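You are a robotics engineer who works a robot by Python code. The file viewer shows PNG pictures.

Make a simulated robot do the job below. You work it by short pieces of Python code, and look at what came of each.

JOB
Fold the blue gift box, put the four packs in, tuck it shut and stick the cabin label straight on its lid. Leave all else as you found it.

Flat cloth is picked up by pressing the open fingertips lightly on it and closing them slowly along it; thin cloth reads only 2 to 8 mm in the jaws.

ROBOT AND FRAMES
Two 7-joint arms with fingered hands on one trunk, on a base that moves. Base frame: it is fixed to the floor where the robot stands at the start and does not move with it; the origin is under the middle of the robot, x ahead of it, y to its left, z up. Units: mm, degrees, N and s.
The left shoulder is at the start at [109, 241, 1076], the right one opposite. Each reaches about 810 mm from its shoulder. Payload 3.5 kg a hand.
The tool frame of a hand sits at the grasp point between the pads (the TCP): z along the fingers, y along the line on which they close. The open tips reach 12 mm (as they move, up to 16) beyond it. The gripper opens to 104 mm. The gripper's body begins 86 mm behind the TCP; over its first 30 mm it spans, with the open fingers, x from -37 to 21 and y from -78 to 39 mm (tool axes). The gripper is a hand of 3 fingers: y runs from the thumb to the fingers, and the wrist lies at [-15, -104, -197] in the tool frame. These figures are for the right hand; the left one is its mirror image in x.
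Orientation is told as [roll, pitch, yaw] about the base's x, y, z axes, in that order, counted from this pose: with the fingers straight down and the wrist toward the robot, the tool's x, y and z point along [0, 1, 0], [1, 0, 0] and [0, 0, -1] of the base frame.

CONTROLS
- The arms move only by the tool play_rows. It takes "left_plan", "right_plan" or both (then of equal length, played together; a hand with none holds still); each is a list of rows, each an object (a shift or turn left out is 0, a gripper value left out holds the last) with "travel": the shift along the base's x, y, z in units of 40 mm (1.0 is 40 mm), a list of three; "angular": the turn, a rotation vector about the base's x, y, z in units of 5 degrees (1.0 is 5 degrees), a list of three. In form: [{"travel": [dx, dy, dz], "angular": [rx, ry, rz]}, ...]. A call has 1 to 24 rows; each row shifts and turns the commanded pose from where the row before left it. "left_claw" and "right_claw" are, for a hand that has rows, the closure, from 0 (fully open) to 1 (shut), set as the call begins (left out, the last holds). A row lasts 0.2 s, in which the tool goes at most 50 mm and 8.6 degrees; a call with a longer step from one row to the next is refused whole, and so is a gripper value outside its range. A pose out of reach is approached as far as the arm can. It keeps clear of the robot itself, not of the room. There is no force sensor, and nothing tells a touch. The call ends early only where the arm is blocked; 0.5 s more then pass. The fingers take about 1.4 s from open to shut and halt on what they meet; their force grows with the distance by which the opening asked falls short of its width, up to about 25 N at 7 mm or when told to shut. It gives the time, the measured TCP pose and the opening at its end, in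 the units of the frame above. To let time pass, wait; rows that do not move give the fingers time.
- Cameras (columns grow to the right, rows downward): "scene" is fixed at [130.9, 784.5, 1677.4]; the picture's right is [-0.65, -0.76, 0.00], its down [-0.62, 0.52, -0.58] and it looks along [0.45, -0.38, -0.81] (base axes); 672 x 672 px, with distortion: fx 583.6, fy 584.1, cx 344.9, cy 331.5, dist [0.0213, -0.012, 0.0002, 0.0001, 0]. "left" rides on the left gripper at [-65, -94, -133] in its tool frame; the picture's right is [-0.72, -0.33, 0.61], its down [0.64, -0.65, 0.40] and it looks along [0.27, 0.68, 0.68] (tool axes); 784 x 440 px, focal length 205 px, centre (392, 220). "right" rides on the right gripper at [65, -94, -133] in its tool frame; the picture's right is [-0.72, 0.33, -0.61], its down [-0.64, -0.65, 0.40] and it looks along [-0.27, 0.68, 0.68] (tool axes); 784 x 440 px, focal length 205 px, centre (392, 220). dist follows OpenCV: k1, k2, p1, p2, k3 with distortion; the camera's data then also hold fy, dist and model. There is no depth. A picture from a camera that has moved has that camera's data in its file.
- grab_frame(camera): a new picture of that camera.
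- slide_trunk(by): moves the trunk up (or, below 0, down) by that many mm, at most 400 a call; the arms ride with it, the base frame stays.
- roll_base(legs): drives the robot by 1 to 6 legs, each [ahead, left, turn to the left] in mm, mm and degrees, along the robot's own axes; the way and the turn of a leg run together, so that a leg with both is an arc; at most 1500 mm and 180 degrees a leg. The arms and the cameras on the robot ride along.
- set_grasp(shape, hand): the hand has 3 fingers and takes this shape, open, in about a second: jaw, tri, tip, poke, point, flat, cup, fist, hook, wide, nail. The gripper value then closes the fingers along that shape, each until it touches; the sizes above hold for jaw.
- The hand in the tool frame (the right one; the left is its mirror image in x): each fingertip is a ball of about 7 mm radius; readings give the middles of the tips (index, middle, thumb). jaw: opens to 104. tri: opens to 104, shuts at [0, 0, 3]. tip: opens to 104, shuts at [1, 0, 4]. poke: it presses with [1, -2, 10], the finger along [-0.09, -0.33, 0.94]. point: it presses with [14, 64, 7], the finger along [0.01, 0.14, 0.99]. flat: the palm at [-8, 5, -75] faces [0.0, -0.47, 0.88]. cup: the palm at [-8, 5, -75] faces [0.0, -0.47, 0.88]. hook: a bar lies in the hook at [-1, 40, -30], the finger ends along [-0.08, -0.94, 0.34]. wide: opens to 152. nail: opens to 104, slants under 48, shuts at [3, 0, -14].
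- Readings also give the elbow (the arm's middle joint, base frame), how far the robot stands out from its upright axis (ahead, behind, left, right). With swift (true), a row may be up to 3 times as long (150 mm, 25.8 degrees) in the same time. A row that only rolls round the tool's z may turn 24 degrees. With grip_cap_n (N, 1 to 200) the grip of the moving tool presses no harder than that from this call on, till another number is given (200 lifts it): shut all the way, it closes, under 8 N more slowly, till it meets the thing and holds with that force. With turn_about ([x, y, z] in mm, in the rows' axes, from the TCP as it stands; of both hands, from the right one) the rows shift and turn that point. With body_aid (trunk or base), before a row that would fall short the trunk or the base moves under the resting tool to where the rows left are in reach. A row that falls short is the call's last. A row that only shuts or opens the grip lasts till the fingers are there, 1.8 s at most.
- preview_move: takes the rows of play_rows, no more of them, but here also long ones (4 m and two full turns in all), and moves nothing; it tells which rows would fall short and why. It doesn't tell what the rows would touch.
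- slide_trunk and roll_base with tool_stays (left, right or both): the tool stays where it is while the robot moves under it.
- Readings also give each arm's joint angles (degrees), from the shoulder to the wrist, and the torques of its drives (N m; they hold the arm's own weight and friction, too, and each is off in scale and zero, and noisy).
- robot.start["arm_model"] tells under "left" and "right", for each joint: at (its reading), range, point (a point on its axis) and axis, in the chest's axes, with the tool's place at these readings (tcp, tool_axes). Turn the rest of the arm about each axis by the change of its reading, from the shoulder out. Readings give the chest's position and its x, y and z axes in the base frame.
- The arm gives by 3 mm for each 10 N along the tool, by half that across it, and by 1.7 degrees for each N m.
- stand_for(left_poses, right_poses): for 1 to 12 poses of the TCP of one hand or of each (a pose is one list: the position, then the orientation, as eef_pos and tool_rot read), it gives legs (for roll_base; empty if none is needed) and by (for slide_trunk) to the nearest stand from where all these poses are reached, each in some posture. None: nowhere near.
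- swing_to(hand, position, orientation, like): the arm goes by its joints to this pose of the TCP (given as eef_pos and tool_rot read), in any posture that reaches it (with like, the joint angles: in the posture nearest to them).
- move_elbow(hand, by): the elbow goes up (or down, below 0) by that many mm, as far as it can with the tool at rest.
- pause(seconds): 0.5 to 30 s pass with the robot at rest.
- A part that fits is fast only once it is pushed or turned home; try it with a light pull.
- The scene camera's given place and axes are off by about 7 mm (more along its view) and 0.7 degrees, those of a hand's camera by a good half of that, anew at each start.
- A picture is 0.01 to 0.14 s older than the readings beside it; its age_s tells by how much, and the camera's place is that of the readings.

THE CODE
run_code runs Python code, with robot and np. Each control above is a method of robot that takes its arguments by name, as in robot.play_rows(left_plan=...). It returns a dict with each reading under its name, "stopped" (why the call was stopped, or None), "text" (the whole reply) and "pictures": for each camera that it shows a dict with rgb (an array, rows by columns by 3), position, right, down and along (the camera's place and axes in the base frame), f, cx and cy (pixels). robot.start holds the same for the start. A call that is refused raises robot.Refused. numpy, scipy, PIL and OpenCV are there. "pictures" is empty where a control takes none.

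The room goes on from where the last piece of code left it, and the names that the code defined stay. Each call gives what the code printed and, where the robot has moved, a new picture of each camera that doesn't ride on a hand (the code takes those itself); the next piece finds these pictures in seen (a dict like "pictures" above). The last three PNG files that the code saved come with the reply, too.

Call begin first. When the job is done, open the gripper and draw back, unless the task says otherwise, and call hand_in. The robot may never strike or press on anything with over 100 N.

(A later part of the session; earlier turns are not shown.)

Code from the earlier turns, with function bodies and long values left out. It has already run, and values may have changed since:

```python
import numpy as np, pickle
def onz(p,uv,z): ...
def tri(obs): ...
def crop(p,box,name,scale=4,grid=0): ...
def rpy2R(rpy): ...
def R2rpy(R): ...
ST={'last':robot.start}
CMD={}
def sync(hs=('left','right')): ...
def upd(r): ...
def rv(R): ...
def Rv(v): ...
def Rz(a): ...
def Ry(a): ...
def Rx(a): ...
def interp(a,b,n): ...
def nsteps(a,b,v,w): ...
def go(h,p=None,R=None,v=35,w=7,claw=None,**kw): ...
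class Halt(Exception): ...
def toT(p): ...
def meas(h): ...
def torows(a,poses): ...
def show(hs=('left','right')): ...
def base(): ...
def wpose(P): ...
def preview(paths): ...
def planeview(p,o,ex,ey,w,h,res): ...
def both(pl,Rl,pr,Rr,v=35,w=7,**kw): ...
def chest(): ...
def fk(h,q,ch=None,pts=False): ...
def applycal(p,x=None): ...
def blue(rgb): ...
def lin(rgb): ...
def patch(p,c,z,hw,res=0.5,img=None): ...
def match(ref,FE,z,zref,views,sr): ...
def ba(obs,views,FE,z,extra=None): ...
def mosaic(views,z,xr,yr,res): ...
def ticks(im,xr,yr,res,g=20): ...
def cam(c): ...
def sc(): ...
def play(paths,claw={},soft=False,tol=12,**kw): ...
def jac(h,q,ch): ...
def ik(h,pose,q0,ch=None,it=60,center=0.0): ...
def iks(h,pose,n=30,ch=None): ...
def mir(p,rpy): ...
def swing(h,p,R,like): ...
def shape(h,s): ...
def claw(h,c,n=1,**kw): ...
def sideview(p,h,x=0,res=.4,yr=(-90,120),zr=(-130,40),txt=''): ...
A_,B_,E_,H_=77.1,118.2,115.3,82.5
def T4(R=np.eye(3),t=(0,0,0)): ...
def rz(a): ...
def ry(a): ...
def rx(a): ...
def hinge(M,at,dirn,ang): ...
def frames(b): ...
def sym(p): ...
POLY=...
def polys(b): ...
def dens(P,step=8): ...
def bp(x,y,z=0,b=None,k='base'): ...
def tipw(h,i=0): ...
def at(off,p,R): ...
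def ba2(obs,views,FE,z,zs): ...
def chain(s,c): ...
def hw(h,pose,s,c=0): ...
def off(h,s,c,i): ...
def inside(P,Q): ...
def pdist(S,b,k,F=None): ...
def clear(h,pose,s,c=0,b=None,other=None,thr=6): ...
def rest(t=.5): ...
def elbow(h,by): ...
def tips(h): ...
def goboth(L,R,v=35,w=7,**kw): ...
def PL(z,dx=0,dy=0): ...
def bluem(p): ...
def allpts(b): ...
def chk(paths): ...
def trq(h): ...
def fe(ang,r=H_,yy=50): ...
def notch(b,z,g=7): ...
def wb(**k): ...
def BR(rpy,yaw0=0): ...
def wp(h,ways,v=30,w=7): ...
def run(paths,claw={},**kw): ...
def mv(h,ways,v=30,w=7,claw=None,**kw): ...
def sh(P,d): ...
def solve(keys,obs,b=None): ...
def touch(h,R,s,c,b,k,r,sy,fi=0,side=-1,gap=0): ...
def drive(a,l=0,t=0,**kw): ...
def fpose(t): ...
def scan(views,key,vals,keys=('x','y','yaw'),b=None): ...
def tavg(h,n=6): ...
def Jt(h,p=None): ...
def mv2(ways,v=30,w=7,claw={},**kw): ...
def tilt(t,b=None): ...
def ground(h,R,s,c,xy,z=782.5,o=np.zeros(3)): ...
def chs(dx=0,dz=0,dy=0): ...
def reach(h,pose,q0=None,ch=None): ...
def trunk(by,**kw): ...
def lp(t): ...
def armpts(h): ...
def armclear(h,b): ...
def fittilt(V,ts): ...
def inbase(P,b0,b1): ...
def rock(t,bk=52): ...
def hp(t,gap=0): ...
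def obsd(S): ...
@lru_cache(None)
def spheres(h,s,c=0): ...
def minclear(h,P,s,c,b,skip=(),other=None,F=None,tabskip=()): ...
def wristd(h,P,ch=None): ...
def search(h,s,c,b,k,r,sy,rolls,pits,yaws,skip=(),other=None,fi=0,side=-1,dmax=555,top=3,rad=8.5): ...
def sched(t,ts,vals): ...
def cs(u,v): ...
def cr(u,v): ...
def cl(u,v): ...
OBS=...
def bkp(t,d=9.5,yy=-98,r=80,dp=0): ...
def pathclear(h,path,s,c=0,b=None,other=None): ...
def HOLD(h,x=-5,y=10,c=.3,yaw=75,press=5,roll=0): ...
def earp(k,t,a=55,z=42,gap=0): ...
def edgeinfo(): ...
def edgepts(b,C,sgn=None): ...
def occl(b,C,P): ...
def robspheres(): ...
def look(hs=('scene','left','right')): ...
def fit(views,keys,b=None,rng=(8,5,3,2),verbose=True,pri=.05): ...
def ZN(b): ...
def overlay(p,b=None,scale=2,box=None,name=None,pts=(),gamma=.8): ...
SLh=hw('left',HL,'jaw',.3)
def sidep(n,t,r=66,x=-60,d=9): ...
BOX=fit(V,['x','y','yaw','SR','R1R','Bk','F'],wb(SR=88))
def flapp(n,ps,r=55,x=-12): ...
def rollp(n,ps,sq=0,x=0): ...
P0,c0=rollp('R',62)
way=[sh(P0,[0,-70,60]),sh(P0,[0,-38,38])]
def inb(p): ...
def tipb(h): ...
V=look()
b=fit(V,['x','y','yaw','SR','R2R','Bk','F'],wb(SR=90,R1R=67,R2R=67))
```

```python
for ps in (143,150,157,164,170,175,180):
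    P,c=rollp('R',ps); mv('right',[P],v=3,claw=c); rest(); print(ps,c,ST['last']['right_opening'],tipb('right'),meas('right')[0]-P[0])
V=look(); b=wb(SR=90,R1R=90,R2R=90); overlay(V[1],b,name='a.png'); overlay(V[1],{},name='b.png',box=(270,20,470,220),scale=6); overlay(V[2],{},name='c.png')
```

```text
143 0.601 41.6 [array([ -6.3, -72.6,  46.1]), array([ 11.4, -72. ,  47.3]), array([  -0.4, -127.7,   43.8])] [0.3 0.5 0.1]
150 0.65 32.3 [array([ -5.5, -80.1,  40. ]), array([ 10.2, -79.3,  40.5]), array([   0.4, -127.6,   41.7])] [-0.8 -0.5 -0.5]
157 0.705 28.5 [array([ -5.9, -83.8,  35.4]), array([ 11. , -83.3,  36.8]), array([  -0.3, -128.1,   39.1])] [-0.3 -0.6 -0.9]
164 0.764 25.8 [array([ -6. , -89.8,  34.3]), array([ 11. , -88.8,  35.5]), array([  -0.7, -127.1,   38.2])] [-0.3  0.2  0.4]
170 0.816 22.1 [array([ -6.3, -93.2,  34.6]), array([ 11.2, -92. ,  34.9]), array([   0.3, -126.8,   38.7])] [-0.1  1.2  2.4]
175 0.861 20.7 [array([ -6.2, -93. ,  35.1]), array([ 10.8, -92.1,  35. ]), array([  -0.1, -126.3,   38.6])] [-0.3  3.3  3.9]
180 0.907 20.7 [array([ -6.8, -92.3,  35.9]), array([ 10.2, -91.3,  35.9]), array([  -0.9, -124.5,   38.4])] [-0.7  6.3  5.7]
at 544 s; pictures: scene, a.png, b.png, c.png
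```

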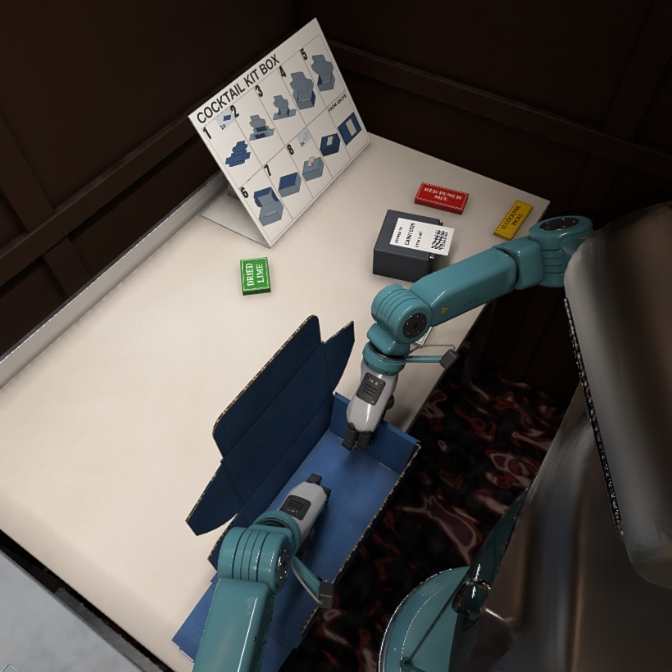

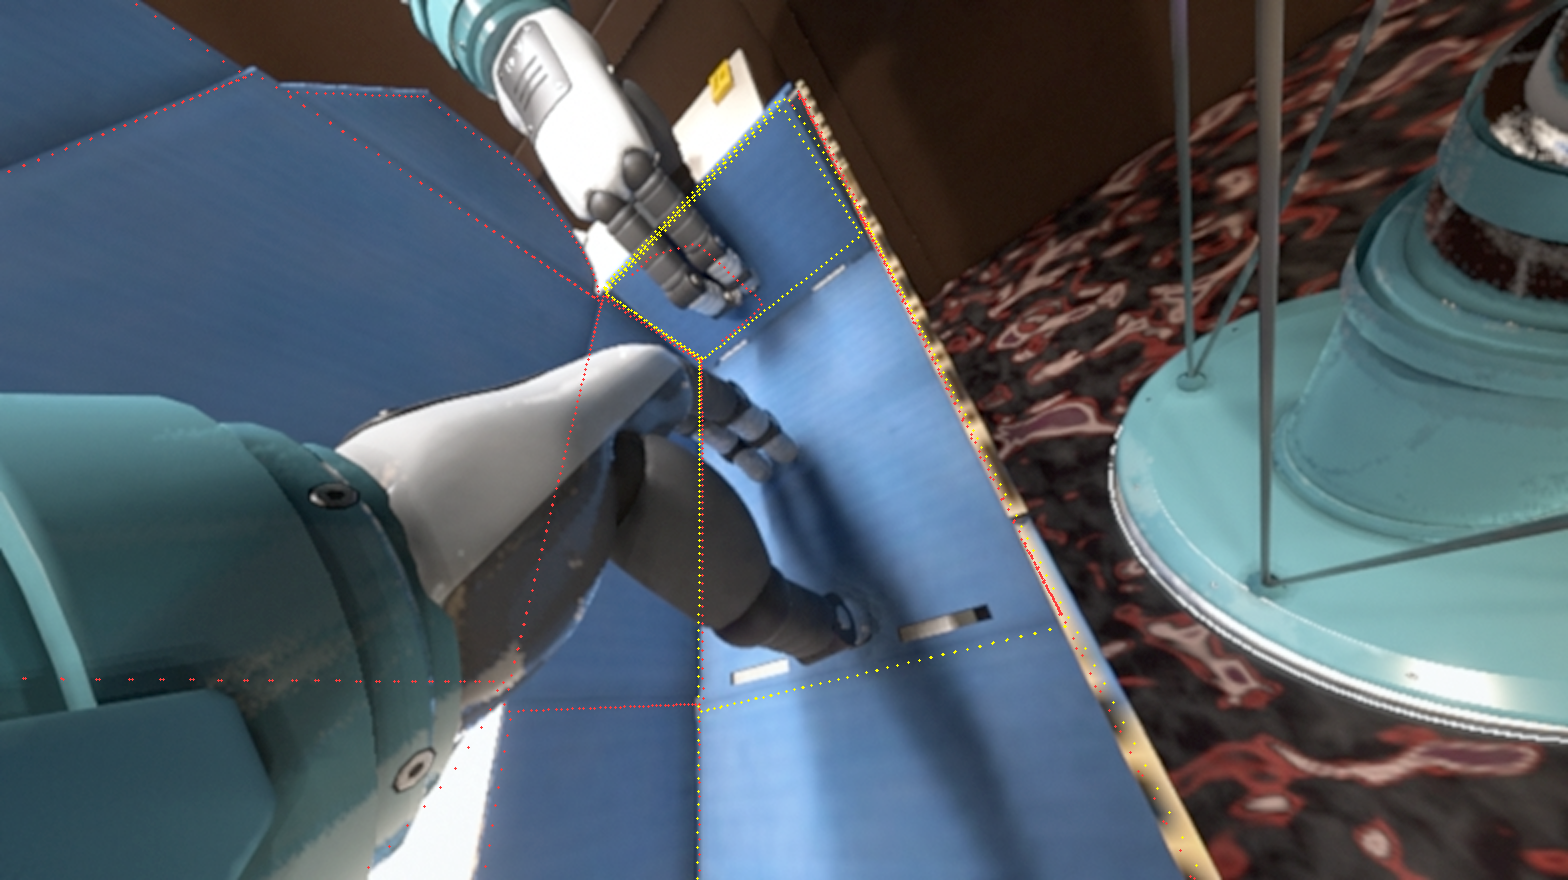

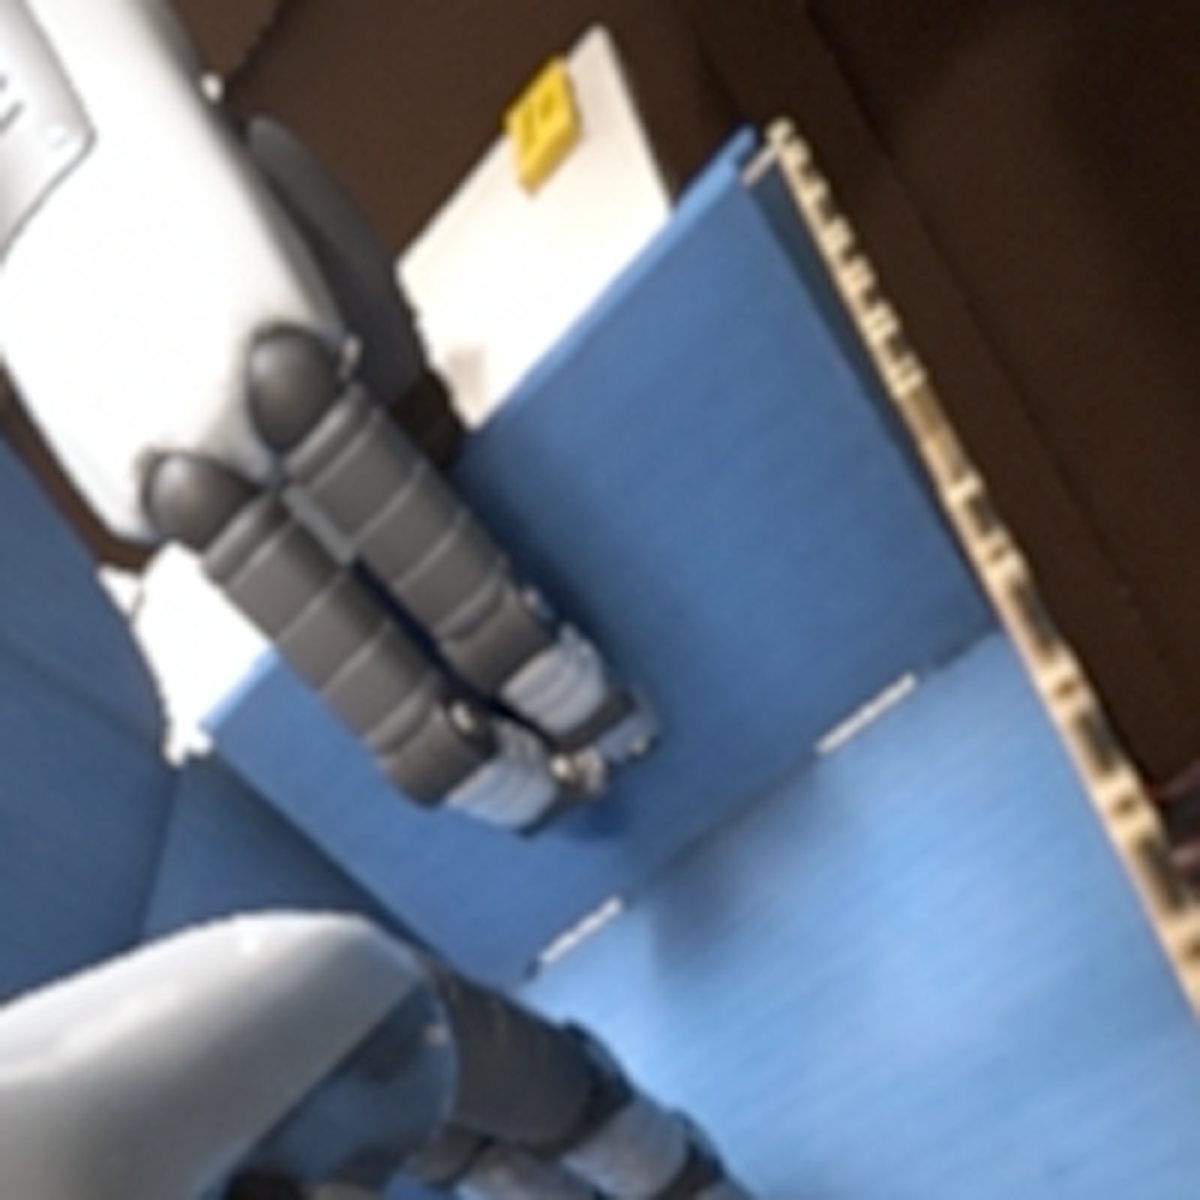

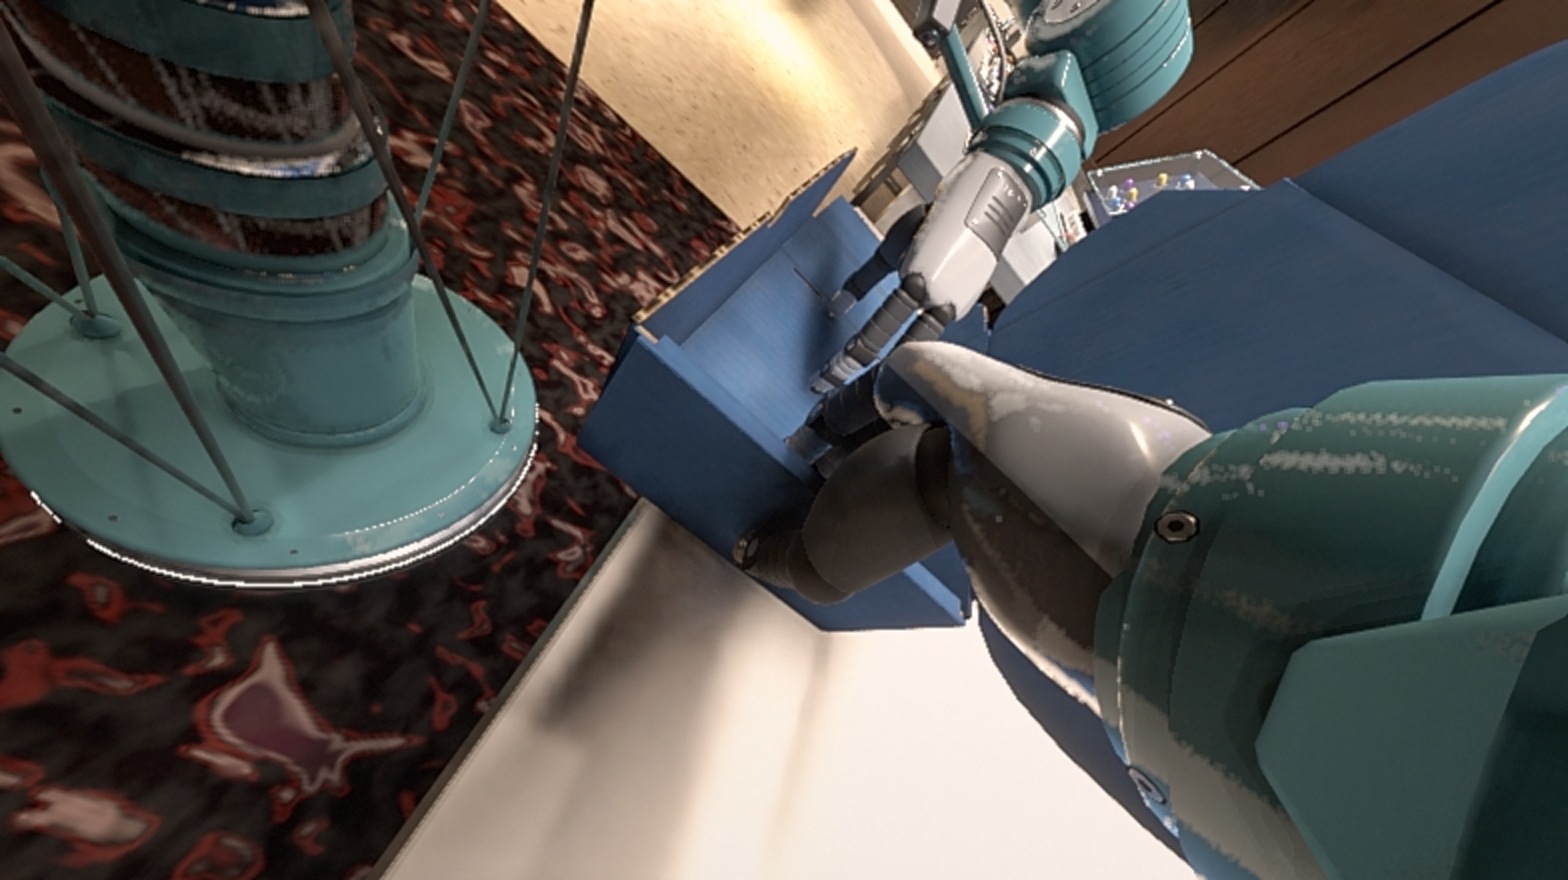

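```python
def st(h): rest(); print(ST['last'][h+'_opening'],tipb(h),meas(h)[0]-CMD[h][0])
P=(meas('right')[0]+[0,-2,0],CMD['right'][1])
mv('right',[P],v=2); st('right')
claw('right',1); st('right')
mv('right',[sh(P,[0,-1,2.5])],v=1); st('right')
V=look(); overlay(V[1],{},name='b.png',box=(270,20,470,220),scale=6)
```

```text
18.4 [array([ -6.3, -96. ,  36.3]), array([ 10.2, -94.2,  37.3]), array([  -0.9, -125.1,   38.7])] [0.  1.5 0.1]
18.1 [array([ -6.6, -99.5,  33.6]), array([  9. , -98.5,  34.7]), array([  -1. , -125.7,   36.5])] [-0.1 -0.5 -2.6]
10.1 [array([  -7.5, -104.3,   36. ]), array([   9.8, -104.8,   38.2]), array([  -1.2, -123.5,   38.2])] [-0.5 -1.  -2.7]
at 549 s; pictures: scene, b.png
```

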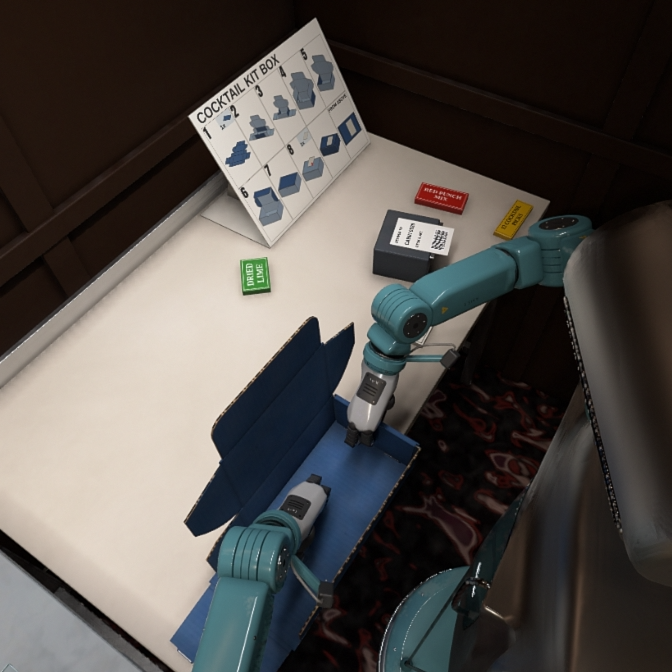

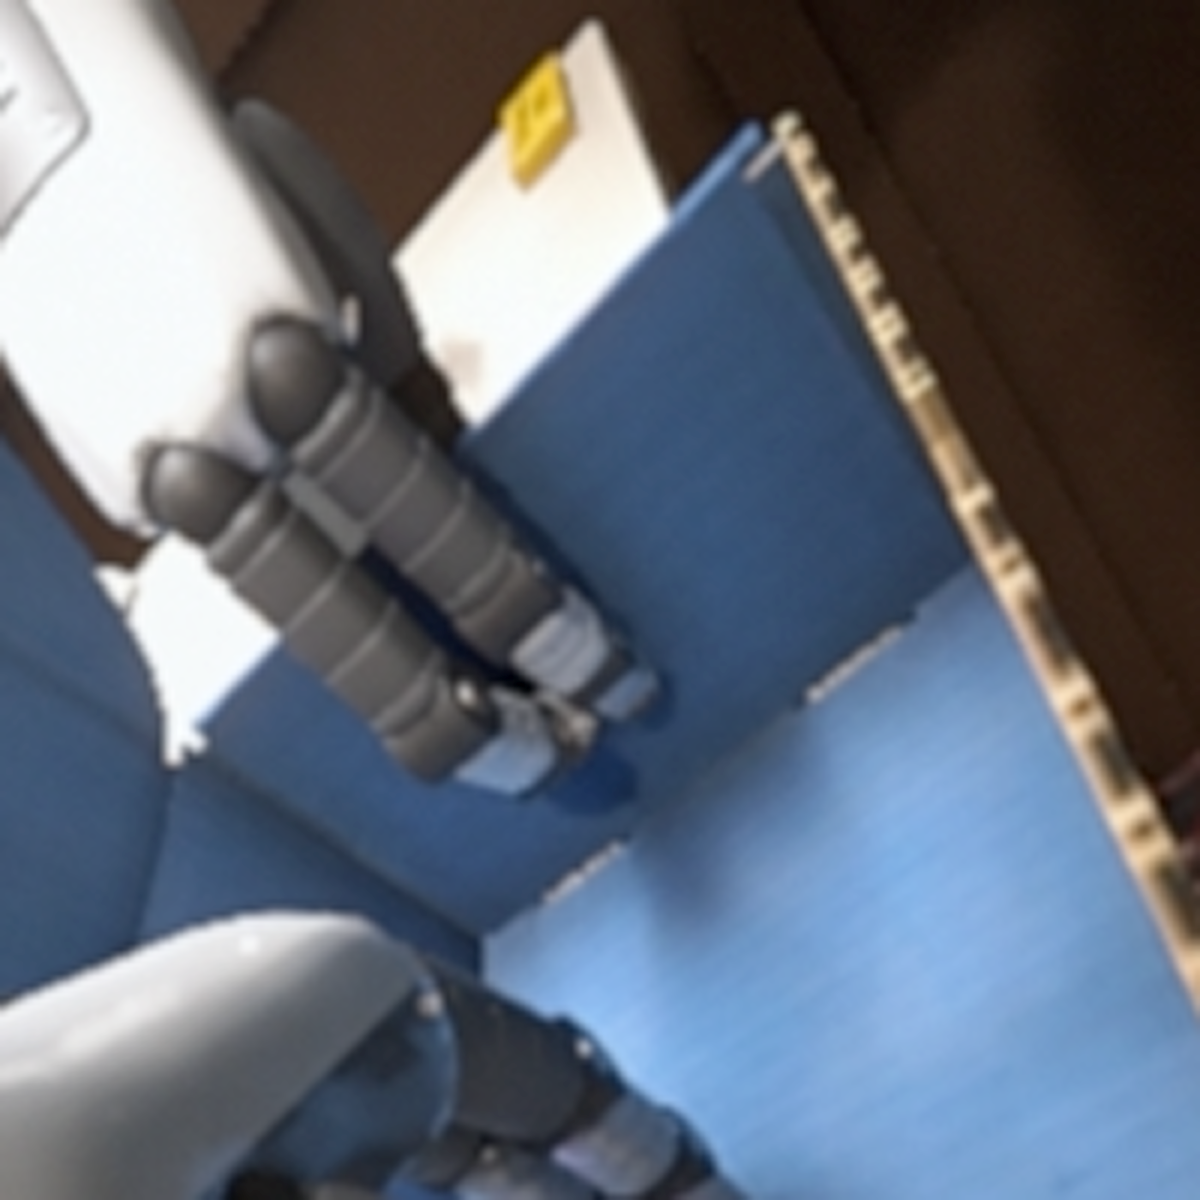

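```python
BOX.update(SR=90,R1R=90,R2R=90)
show()
import inspect
print(BOX)
print(tipb('right'))
```

```text
left pos [547.6 492.  793.5] rpy [  0.2  -0.7 -77.2] err [-0.8 -1.4  5. ] [-0.6 -0.3  0.2] open 69.9 q [ 53  42 -75 114  61 -51 -12] elb [ 414.  845. 1018.]
right pos [541.9 316.8 820.1] rpy [ 0.1  3.8 87.8] err [-0.5 -1.  -2.7] [-0.4  0.1 -0.1] open 10.1 q [  50   45  -65  116 -108   64  151] elb [ 404.  -12. 1023.]
{'x': 547.4482445728228, 'y': 430.01299457006075, 'z': 780.4, 'yaw': -2.142227882613893, 'pitch': 0, 'roll': 0, 'F': 85.11310376123271, 'Bk': 87.86305317385836, 'Ld': 0.6233856405293298, 'Tk': 0, 'FL': 0, 'FR': 88.84348697706541, 'BL': 0, 'BR': 90.57510128565785, 'DL': 0, 'DR': 0, 'SL': 0, 'SR': 90, 'R1L': 0, 'R2L': 0, 'R1R': 90, 'R2R': 90}
[array([  -7.5, -104.3,   36. ]), array([   9.8, -104.8,   38.2]), array([  -1.2, -123.5,   38.2])]
at 549 s; pictures: none, as the robot has not moved
```

```python
claw('right',.6); rest(1.5)
print(tipb('right'))
P=meas('right'); CMD['right']=P
mv('right',[sh(P,(0,0,75))],v=20)
rest(2)
V=look()
overlay(V[0],BOX,scale=3,box=(150,170,450,470),name='a.png')
overlay(V[1],BOX,scale=1.5,name='b.png')
overlay(V[2],{},scale=1.5,name='c.png')
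```

```text
[array([ -7.7, -85.3,  35.8]), array([  9.1, -85.1,  36.5]), array([  -2.1, -142.1,   41.2])]
at 555 s; pictures: scene, a.png, b.png, c.png
```

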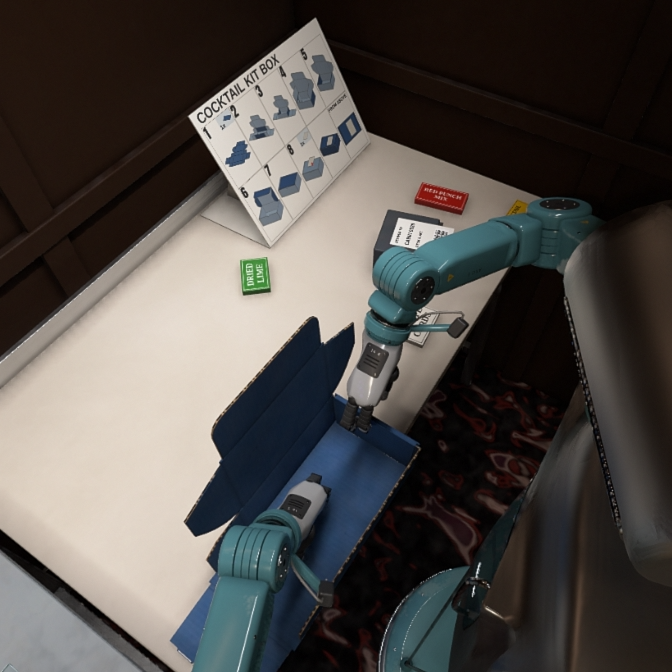

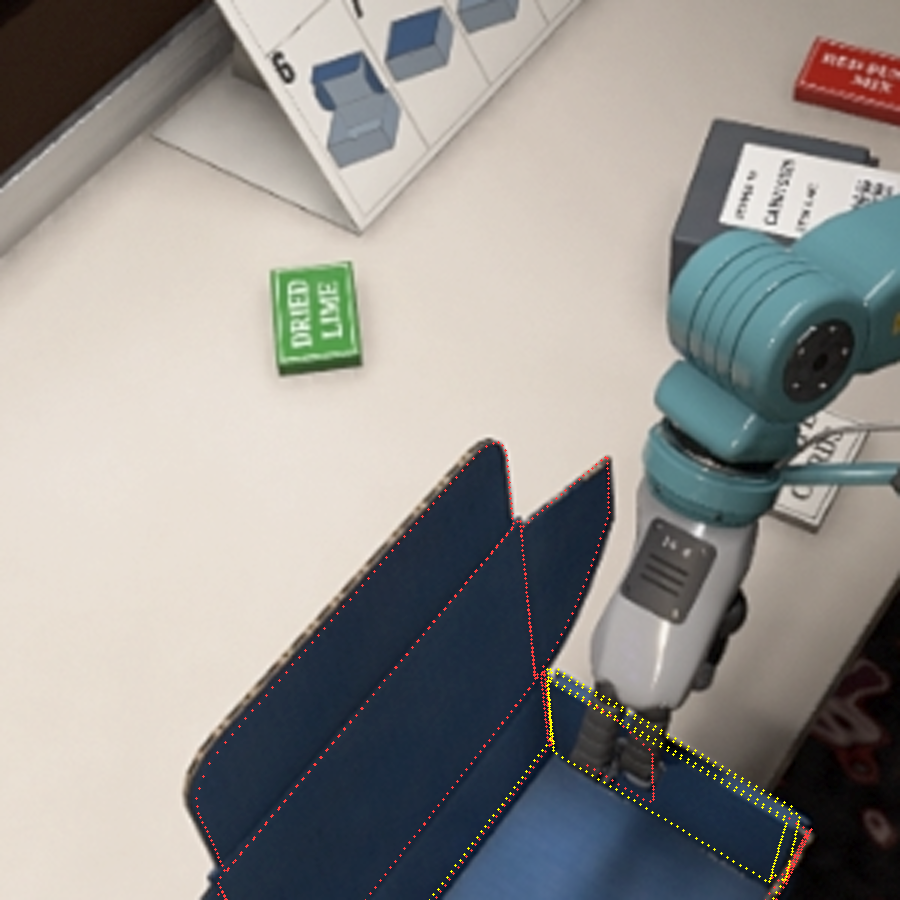

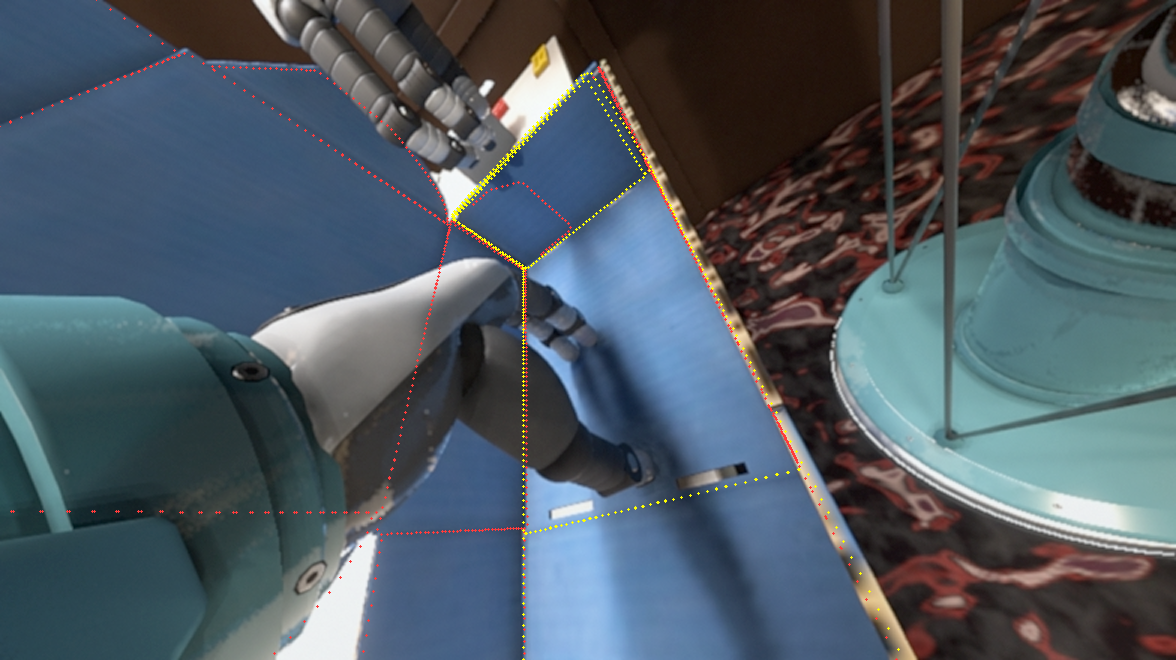

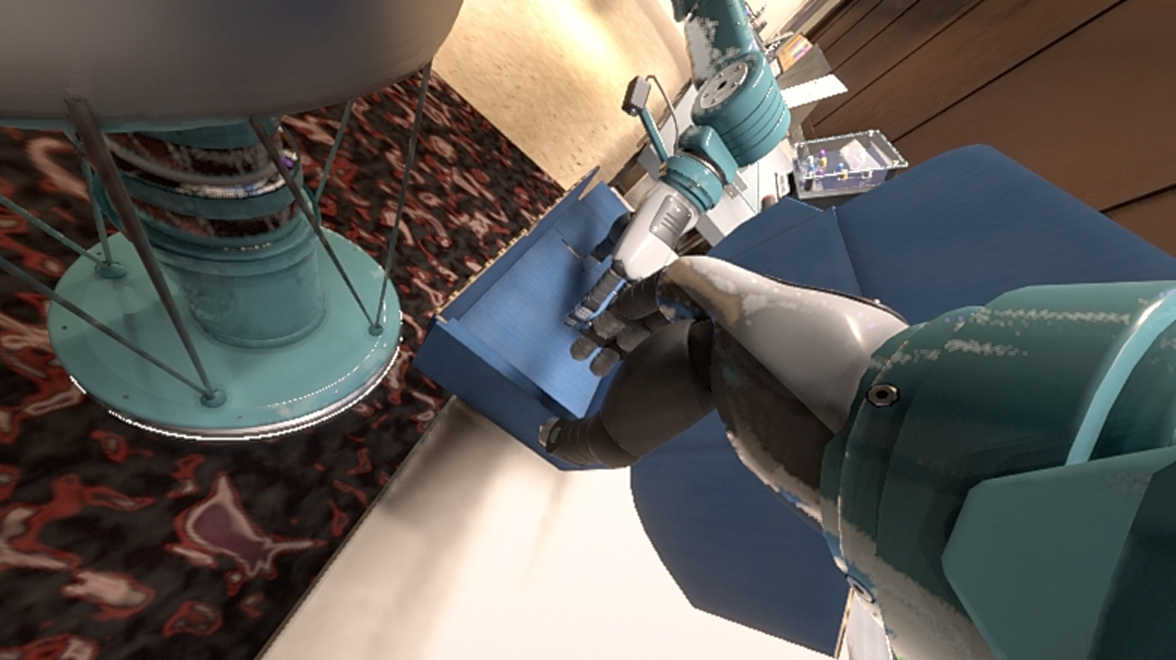

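```python
for k in ('BL','FL','BR','FR'):
    for t in (-15,0,45,90,117):
        P=earp(k,t); print(k,t,np.round(P[0]),np.round(R2rpy(P[1])), np.round(inb(P[0])))
print(HOLD('right',0,-65,press=6), R2rpy(HOLD('right',0,-65,press=6)[1]))
print(OBS)
```

```text
BL -15 [682. 646. 796.] [   0.  -25. -102.] [127. 221.  15.]
BL 0 [666. 651. 796.] [   0.  -25. -102.] [110. 225.  16.]
BL 45 [618. 645. 798.] [  0. -25. -95.] [ 63. 217.  18.]
BL 90 [588. 611. 799.] [  0. -25. -89.] [ 34. 182.  18.]
BL 117 [585. 586. 799.] [  0. -25. -85.] [ 32. 158.  18.]
FL -15 [446. 659. 794.] [ -0. -25. -74.] [-110.  225.   14.]
FL 0 [462. 663. 796.] [ -0. -25. -74.] [-94. 230.  15.]
FL 45 [512. 652. 799.] [  0. -25. -83.] [-44. 220.  19.]
FL 90 [541. 612. 801.] [  0. -25. -91.] [-13. 182.  21.]
FL 117 [544. 585. 801.] [  0. -25. -97.] [-10. 155.  21.]
BR -15 [666. 205. 796.] [  0. -25.  98.] [ 127. -221.   15.]
BR 0 [650. 201. 796.] [  0. -25.  98.] [ 111. -225.   16.]
BR 45 [602. 210. 798.] [ -0. -25.  91.] [  63. -217.   18.]
BR 90 [574. 246. 799.] [  0. -25.  84.] [  34. -183.   18.]
BR 117 [573. 271. 799.] [  0. -25.  80.] [  32. -158.   18.]
FR -15 [429. 209. 794.] [  0. -25.  70.] [-110. -225.   14.]
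FR 0 [445. 204. 796.] [  0. -25.  70.] [ -94. -230.   15.]
FR 45 [496. 212. 799.] [  0. -25.  78.] [ -43. -220.   19.]
FR 90 [528. 248. 801.] [  0. -25.  87.] [ -13. -182.   21.]
FR 117 [532. 275. 801.] [  0. -25.  92.] [ -10. -155.   21.]
(array([549.9, 495. , 788.5]), array([[-1. ,  0.3,  0. ],
       [ 0.3,  1. ,  0. ],
       [ 0. ,  0. , -1. ]])) [ 0.   0.  72.9]
{'disp': ((688, -76.6, 816), (55, 59, 38), 16), 'label': ((660, -84, 855), (58, 39, 2), 16), 'cards': ((585.5, 63.5, 785), (29, 44, 7), 5), 'lime': ((925, 135, 787), (45, 30, 9), -50), 'red': ((702, -276, 787), (55, 30, 8), 13), 'yel': ((537, -296, 785), (20, 60, 6), -2)}
at 555 s; pictures: none, as the robot has not moved
```

```python
print({k:np.round(np.array(v),1).tolist() for k,v in POLY.items()})
```

```text
{'base': [[-77.1, 118.2], [77.1, 118.2], [77.1, -118.2], [-77.1, -118.2]], 'F': [[0.0, 115.3], [82.5, 115.3], [82.5, 10.5], [75.5, 7.5], [72.0, 0.1], [72.0, -0.1], [75.5, -7.5], [82.5, -10.5], [82.5, -115.3], [0.0, -115.3]], 'Bk': [[0.0, 115.3], [82.5, 115.3], [82.5, -115.3], [0.0, -115.3]], 'Ld': [[0.0, 107.0], [149.8, 107.0], [149.8, -107.0], [0.0, -107.0]], 'Tk': [[0.0, 102.0], [56.0, 102.0], [66.0, 99.5], [73.5, 92.0], [76.5, 82.0], [76.5, -82.0], [73.5, -92.0], [66.0, -99.5], [56.0, -102.0], [0.0, -102.0]], 'FL': [[0.0, 2.0], [67.5, 2.0], [71.5, 6.0], [71.5, 63.0], [47.0, 76.5], [0.0, 80.0]], 'BL': [[0.0, -2.0], [67.5, -2.0], [71.5, -6.0], [71.5, -63.0], [47.0, -76.5], [0.0, -80.0]], 'DL': [[0.0, -3.0], [10.0, -4.0], [24.0, -10.0], [38.0, -20.0], [52.0, -35.0], [64.0, -52.0], [73.5, -66.0], [73.5, -117.0], [0.0, -142.0]], 'SL': [[0.0, 77.5], [83.5, 77.5], [83.5, -77.5], [0.0, -77.5]], 'R1L': [[0.0, 73.5], [6.5, 73.5], [6.5, -73.5], [0.0, -73.5]], 'R2L': [[0.0, 73.5], [81.0, 70.8], [81.0,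 -70.8], [0.0, -73.5]], 'FR': [[0.0, -2.0], [67.5, -2.0], [71.5, -6.0], [71.5, -63.0], [47.0, -76.5], [0.0, -80.0]], 'BR': [[0.0, 2.0], [67.5, 2.0], [71.5, 6.0], [71.5, 63.0], [47.0, 76.5], [0.0, 80.0]], 'DR': [[0.0, 3.0], [10.0, 4.0], [24.0, 10.0], [38.0, 20.0], [52.0, 35.0], [64.0, 52.0], [73.5, 66.0], [73.5, 117.0], [0.0, 142.0]], 'SR': [[0.0, 77.5], [83.5, 77.5], [83.5, -77.5], [0.0, -77.5]], 'R1R': [[0.0, 73.5], [6.5, 73.5], [6.5, -73.5], [0.0, -73.5]], 'R2R': [[0.0, 73.5], [81.0, 70.8], [81.0, -70.8], [0.0, -73.5]]}
at 555 s; pictures: none, as the robot has not moved
```

```python
HR=HOLD('right',0,-45,press=6)
print(clear('right',HR,'jaw',.3), reach('right',HR), wristd('right',HR))
HR=HOLD('right',0,-20,press=6)
print(clear('right',HR,'jaw',.3), reach('right',HR), wristd('right',HR))
for k in ('BL','FL'):
    for t in (-15,0,45,90,117):
        P=earp(k,t); print(k,t,clear('left',P,'point',0,wb(**{k:t}),other=hw('right',HR,'jaw',.3)),reach('left',P),round(wristd('left',P)))
```

```text
base:middletip/-3.9 table:middletip/-1.8 q[  26    6  -44  104 -148   79  157] e0 m15 402.04284867674215
base:middletip/-3.9 table:middletip/-1.8 q[  24    9  -41  107 -146   80  155] e0 m17 390.45899167700975
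BL -15 BL:index1/0.3 q[  61   21  -33   23   97  -99 -115] e0 m16 579
BL 0 BL:indextip/0.0 q[  55   27  -37   38  104  -96 -108] e0 m19 567
BL 45 BL:indextip/0.0 q[ 37  38 -30  70 108 -84 -94] e0 m31 508
BL 90 BL:indextip/-0.0 q[ 24  40 -24  88 103 -73 -83] e0 m42 458
BL 117 BL:indextip/0.5 hand:indextip/middle1/11.6 q[ 21  39 -24  93 100 -67 -77] e0 m48 440
FL -15 FL:index1/0.2 q[-24  40  10 117 100 -65 -82] e0 m27 353
FL 0 FL:indextip/0.5 q[-20  41   8 115 101 -65 -82] e0 m29 362
FL 45 FL:indextip/0.5 q[  0  46  -7 104 105 -69 -82] e0 m40 402
FL 90 FL:indextip/0.0 q[ 17  44 -22  97 105 -72 -83] e0 m43 427
FL 117 FL:indextip/0.5 q[ 23  42 -30  95 105 -73 -83] e0 m42 434
at 555 s; pictures: none, as the robot has not moved
```

```python
for y in (-10,0,10,20,30,40,50):
    HR=HOLD('right',0,y,press=6)
    print(y,clear('right',HR,'jaw',.3,thr=15), reach('right',HR), round(wristd('right',HR)))
    print('    ',clear('left',earp('BL',117),'point',0,wb(BL=117),other=hw('right',HR,'jaw',.3)),'|',clear('left',earp('FL',117),'point',0,wb(FL=117),other=hw('right',HR,'jaw',.3)))
V=look()
b=fit(V,('x','y','yaw','F','Bk','Ld','FL','BL'),dict(BOX))
print(b)
```

```text
-10 base:middletip/-3.9 table:middletip/-1.8 q[  23   10  -40  109 -145   80  154] e0 m18 386
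     BL:indextip/0.5 | FL:indextip/0.5
0 base:middletip/-3.9 table:middletip/-1.8 q[  23   11  -39  110 -144   80  154] e0 m18 382
     BL:indextip/0.5 | FL:indextip/0.5
10 base:middletip/-3.9 table:middletip/-1.8 q[  22   12  -38  111 -143   80  153] e0 m19 378
     BL:indextip/0.5 | FL:indextip/0.5
20 base:middletip/-3.9 table:middletip/-1.8 q[  22   14  -37  112 -142   80  152] e0 m20 375
     BL:indextip/0.5 | FL:indextip/0.5
30 base:middletip/-3.9 table:middletip/-1.8 q[  21   15  -36  112 -141   80  152] e0 m20 371
     BL:indextip/0.5 | FL:indextip/0.5
40 base:middletip/-3.9 table:middletip/-1.8 q[  21   17  -35  113 -139   80  151] e0 m21 368
     BL:indextip/0.5 | FL:indextip/0.5
50 base:middletip/-3.9 FR:thumb2/12.6 SR:thumb2/14.2 R1R:palm/11.1 R2R:thumb2/7.7 table:middletip/-1.8 q[  20   18  -34  114 -138   80  151] e0 m21 365
     BL:indextip/0.5 | FL:indextip/0.5
x=549.3(0.1) y=431.1(0.1) yaw=-2.7(0.0) F=83.5(0.1) Bk=89.3(0.2) Ld=-1.1(0.2) FL=-0.5(0.3) BL=-2.3(1.5) n [266, 238, 237] med 0.63
{'x': 549.3058511510708, 'y': 431.09775065008455, 'z': 780.4, 'yaw': -2.7249035757614846, 'pitch': 0, 'roll': 0, 'F': 83.45460815498251, 'Bk': 89.3424677152366, 'Ld': -1.1455964383023556, 'Tk': 0, 'FL': -0.5409742734868496, 'FR': 88.84348697706541, 'BL': -2.3459484272010735, 'BR': 90.57510128565785, 'DL': 0, 'DR': 0, 'SL': 0, 'SR': 90, 'R1L': 0, 'R2L': 0, 'R1R': 90, 'R2R': 90}
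at 555 s; pictures: none, as the robot has not moved
```

```python
BOX.update(b); BOX.update(FL=0,BL=0)
V0=V
P=CMD['left']
mv('left',[sh(P,(0,0,20)),sh(P,(-20,10,130))],v=25)
HR=HOLD('right',0,35,press=6)
path=wp('right',[sh(CMD['right'],(0,0,15)),sh(HR,(-5,-30,120))])
print(pathclear('right',path,'jaw',.6,other=hw('left',CMD['left'],'jaw',.3)))
mv('right',[sh(CMD['right'],(0,0,15)),sh(HR,(-5,-30,120))],claw=.3)
V=look()
crop(V0[2],(450,40,650,190),'a.png',scale=5,grid=20)
crop(V[2],(420,20,680,215),'b.png',scale=4,grid=20)
overlay(V[2],{},scale=1.5,name='c.png')
```

```text
(19.4, 'hand', 3)
at 558 s; pictures: scene, a.png, b.png, c.png
```

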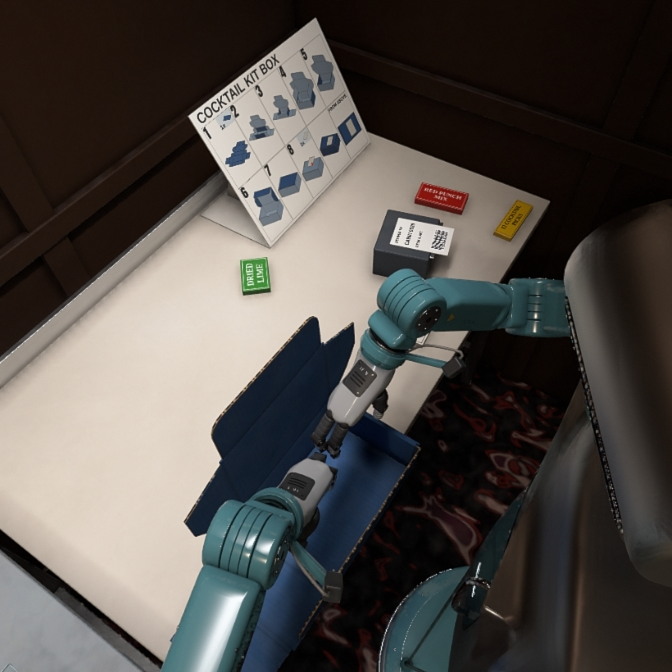

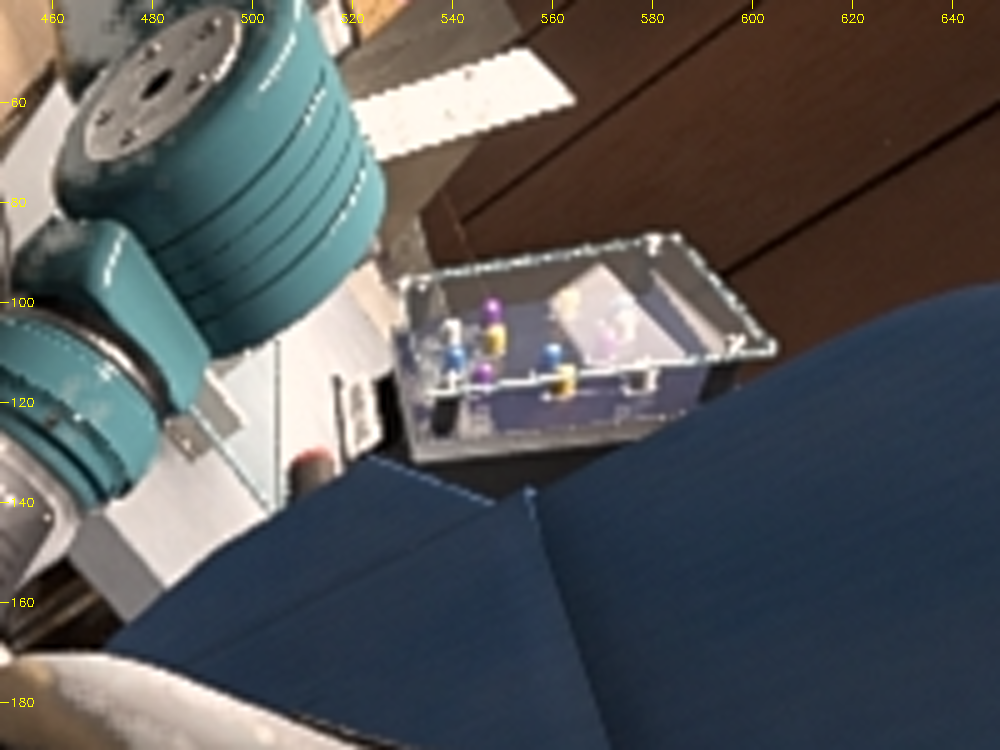

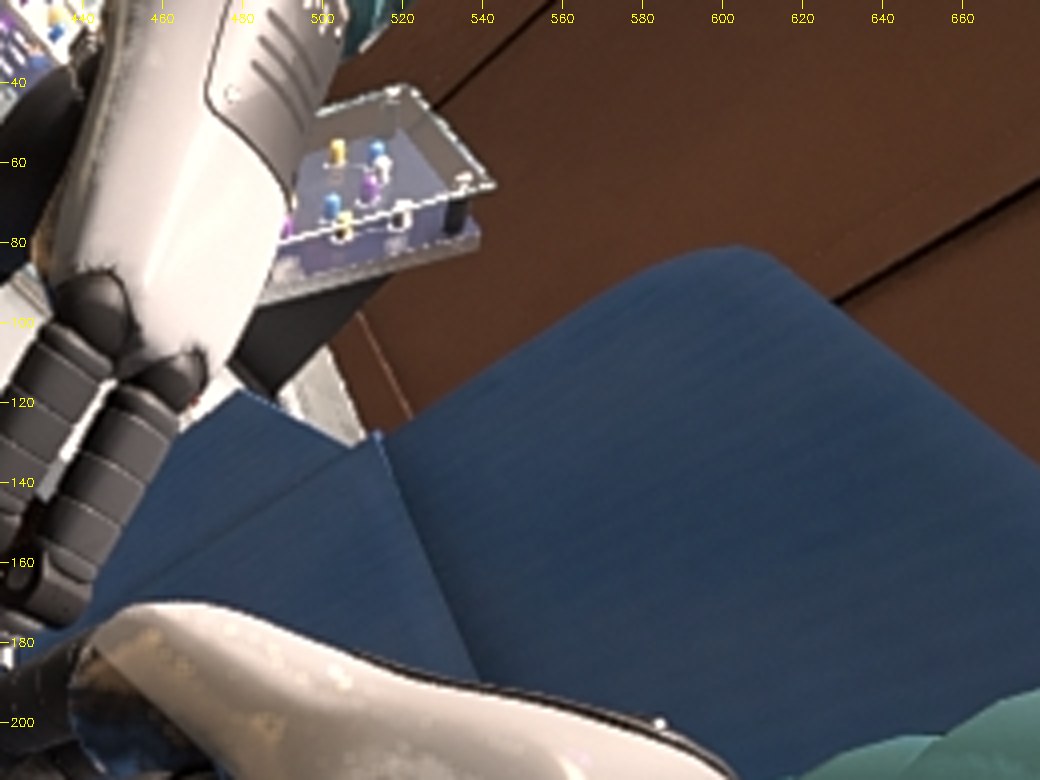

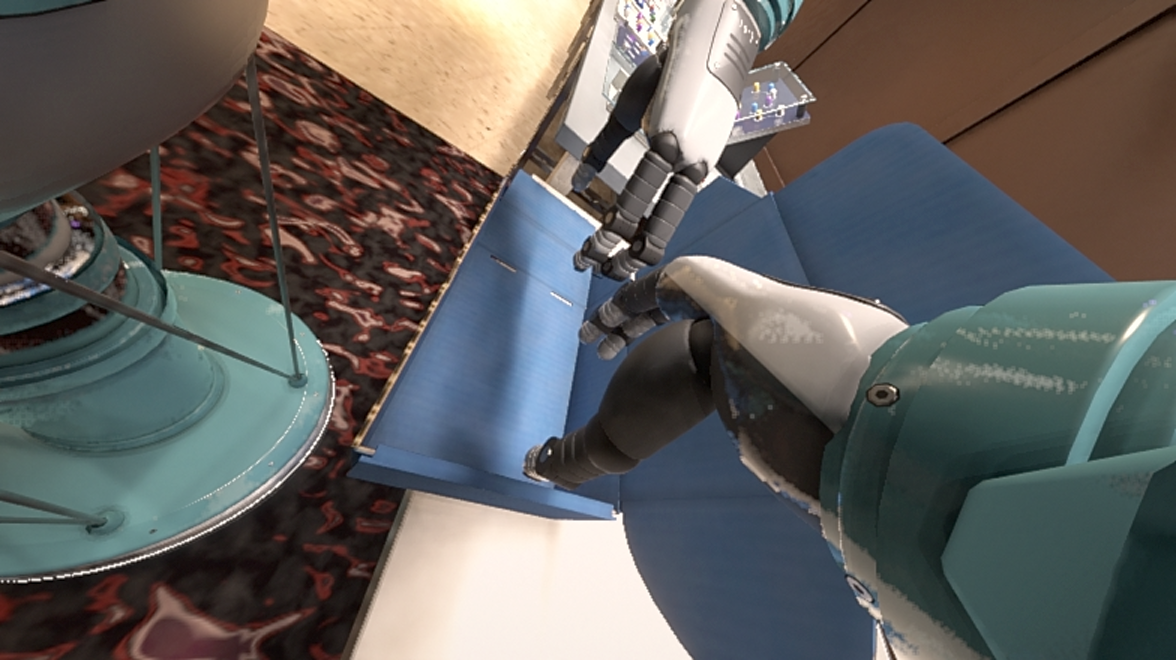

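```python
print(tri([(V0[2],(604,109)),(V[2],(543,65.5))]))
print(tri([(V0[2],(584,87)),(V[2],(519,41))]))
# move the left hand out of the way, then hold with the right
P=CMD['left']
mv('left',[sh(P,(0,110,0))])
path=wp('right',[sh(HR,(0,0,110)),sh(HR,(0,0,15))])
print(pathclear('right',path,'jaw',.3,other=hw('left',CMD['left'],'jaw',.3)))
V1=look()
overlay(V1[2],{},scale=1.5,name='c.png')
crop(V1[2],(380,0,640,195),'b.png',scale=4,grid=20)
```

```text
(array([ 961.6, 1146.9, 1100.1]), [0.1, 0.1])
(array([1063.1, 1641.8, 1106.4]), [3.5, 3.5])
(11.1, 'base:middletip', 5)
at 559 s; pictures: scene, c.png, b.png
```

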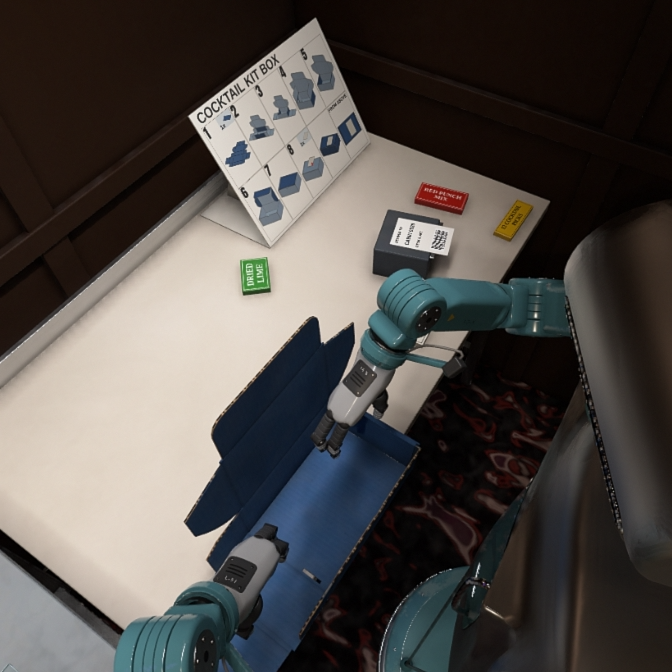

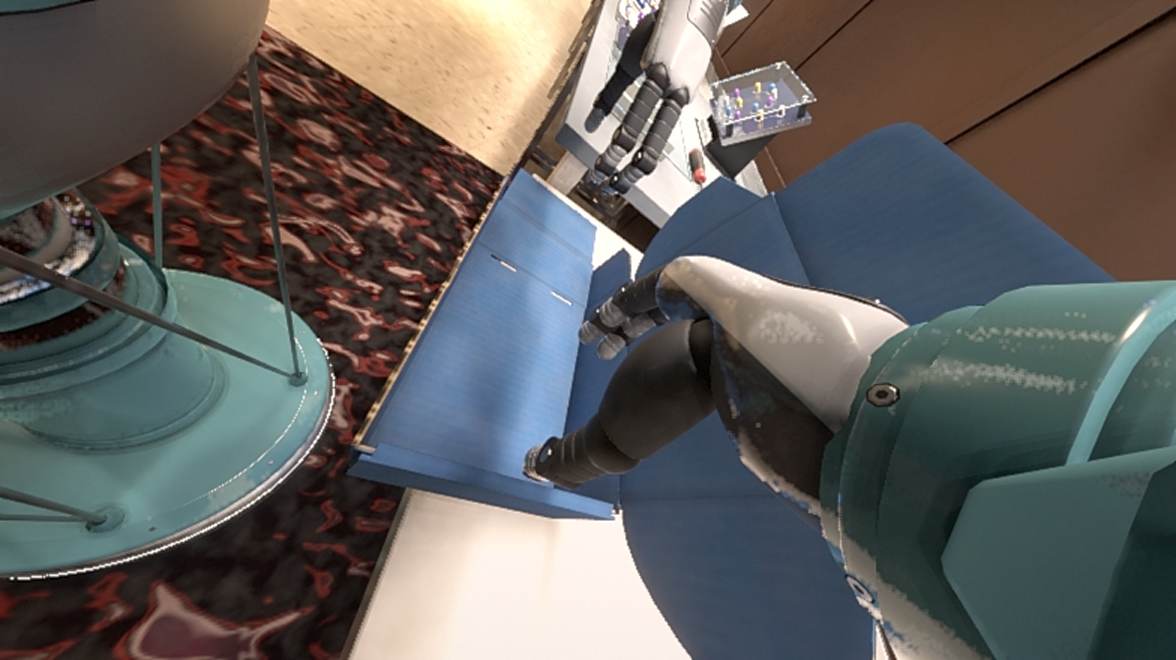

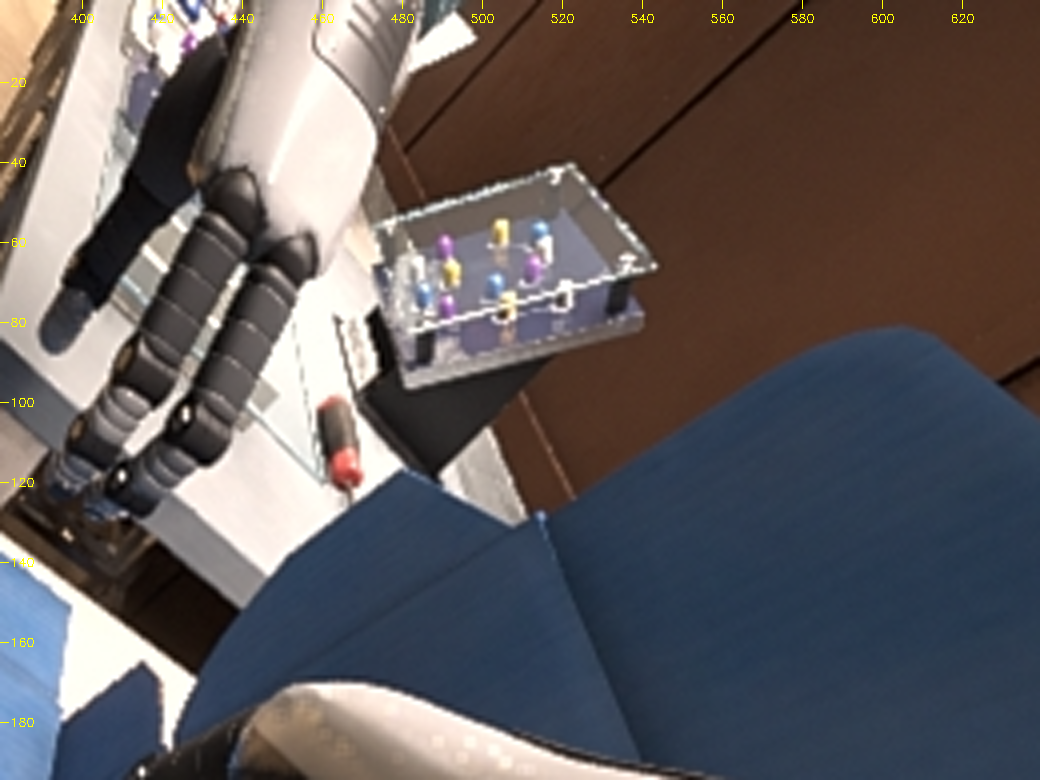

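```python
crop(V1[0],(0,500,172,672),'a.png',scale=5,grid=20)
crop(V1[2],(340,60,480,170),'b.png',scale=7,grid=10)
crop(V0[2],(430,90,540,190),'c.png',scale=7,grid=10)
```

```text
at 559 s; pictures: a.png, b.png, c.png
```

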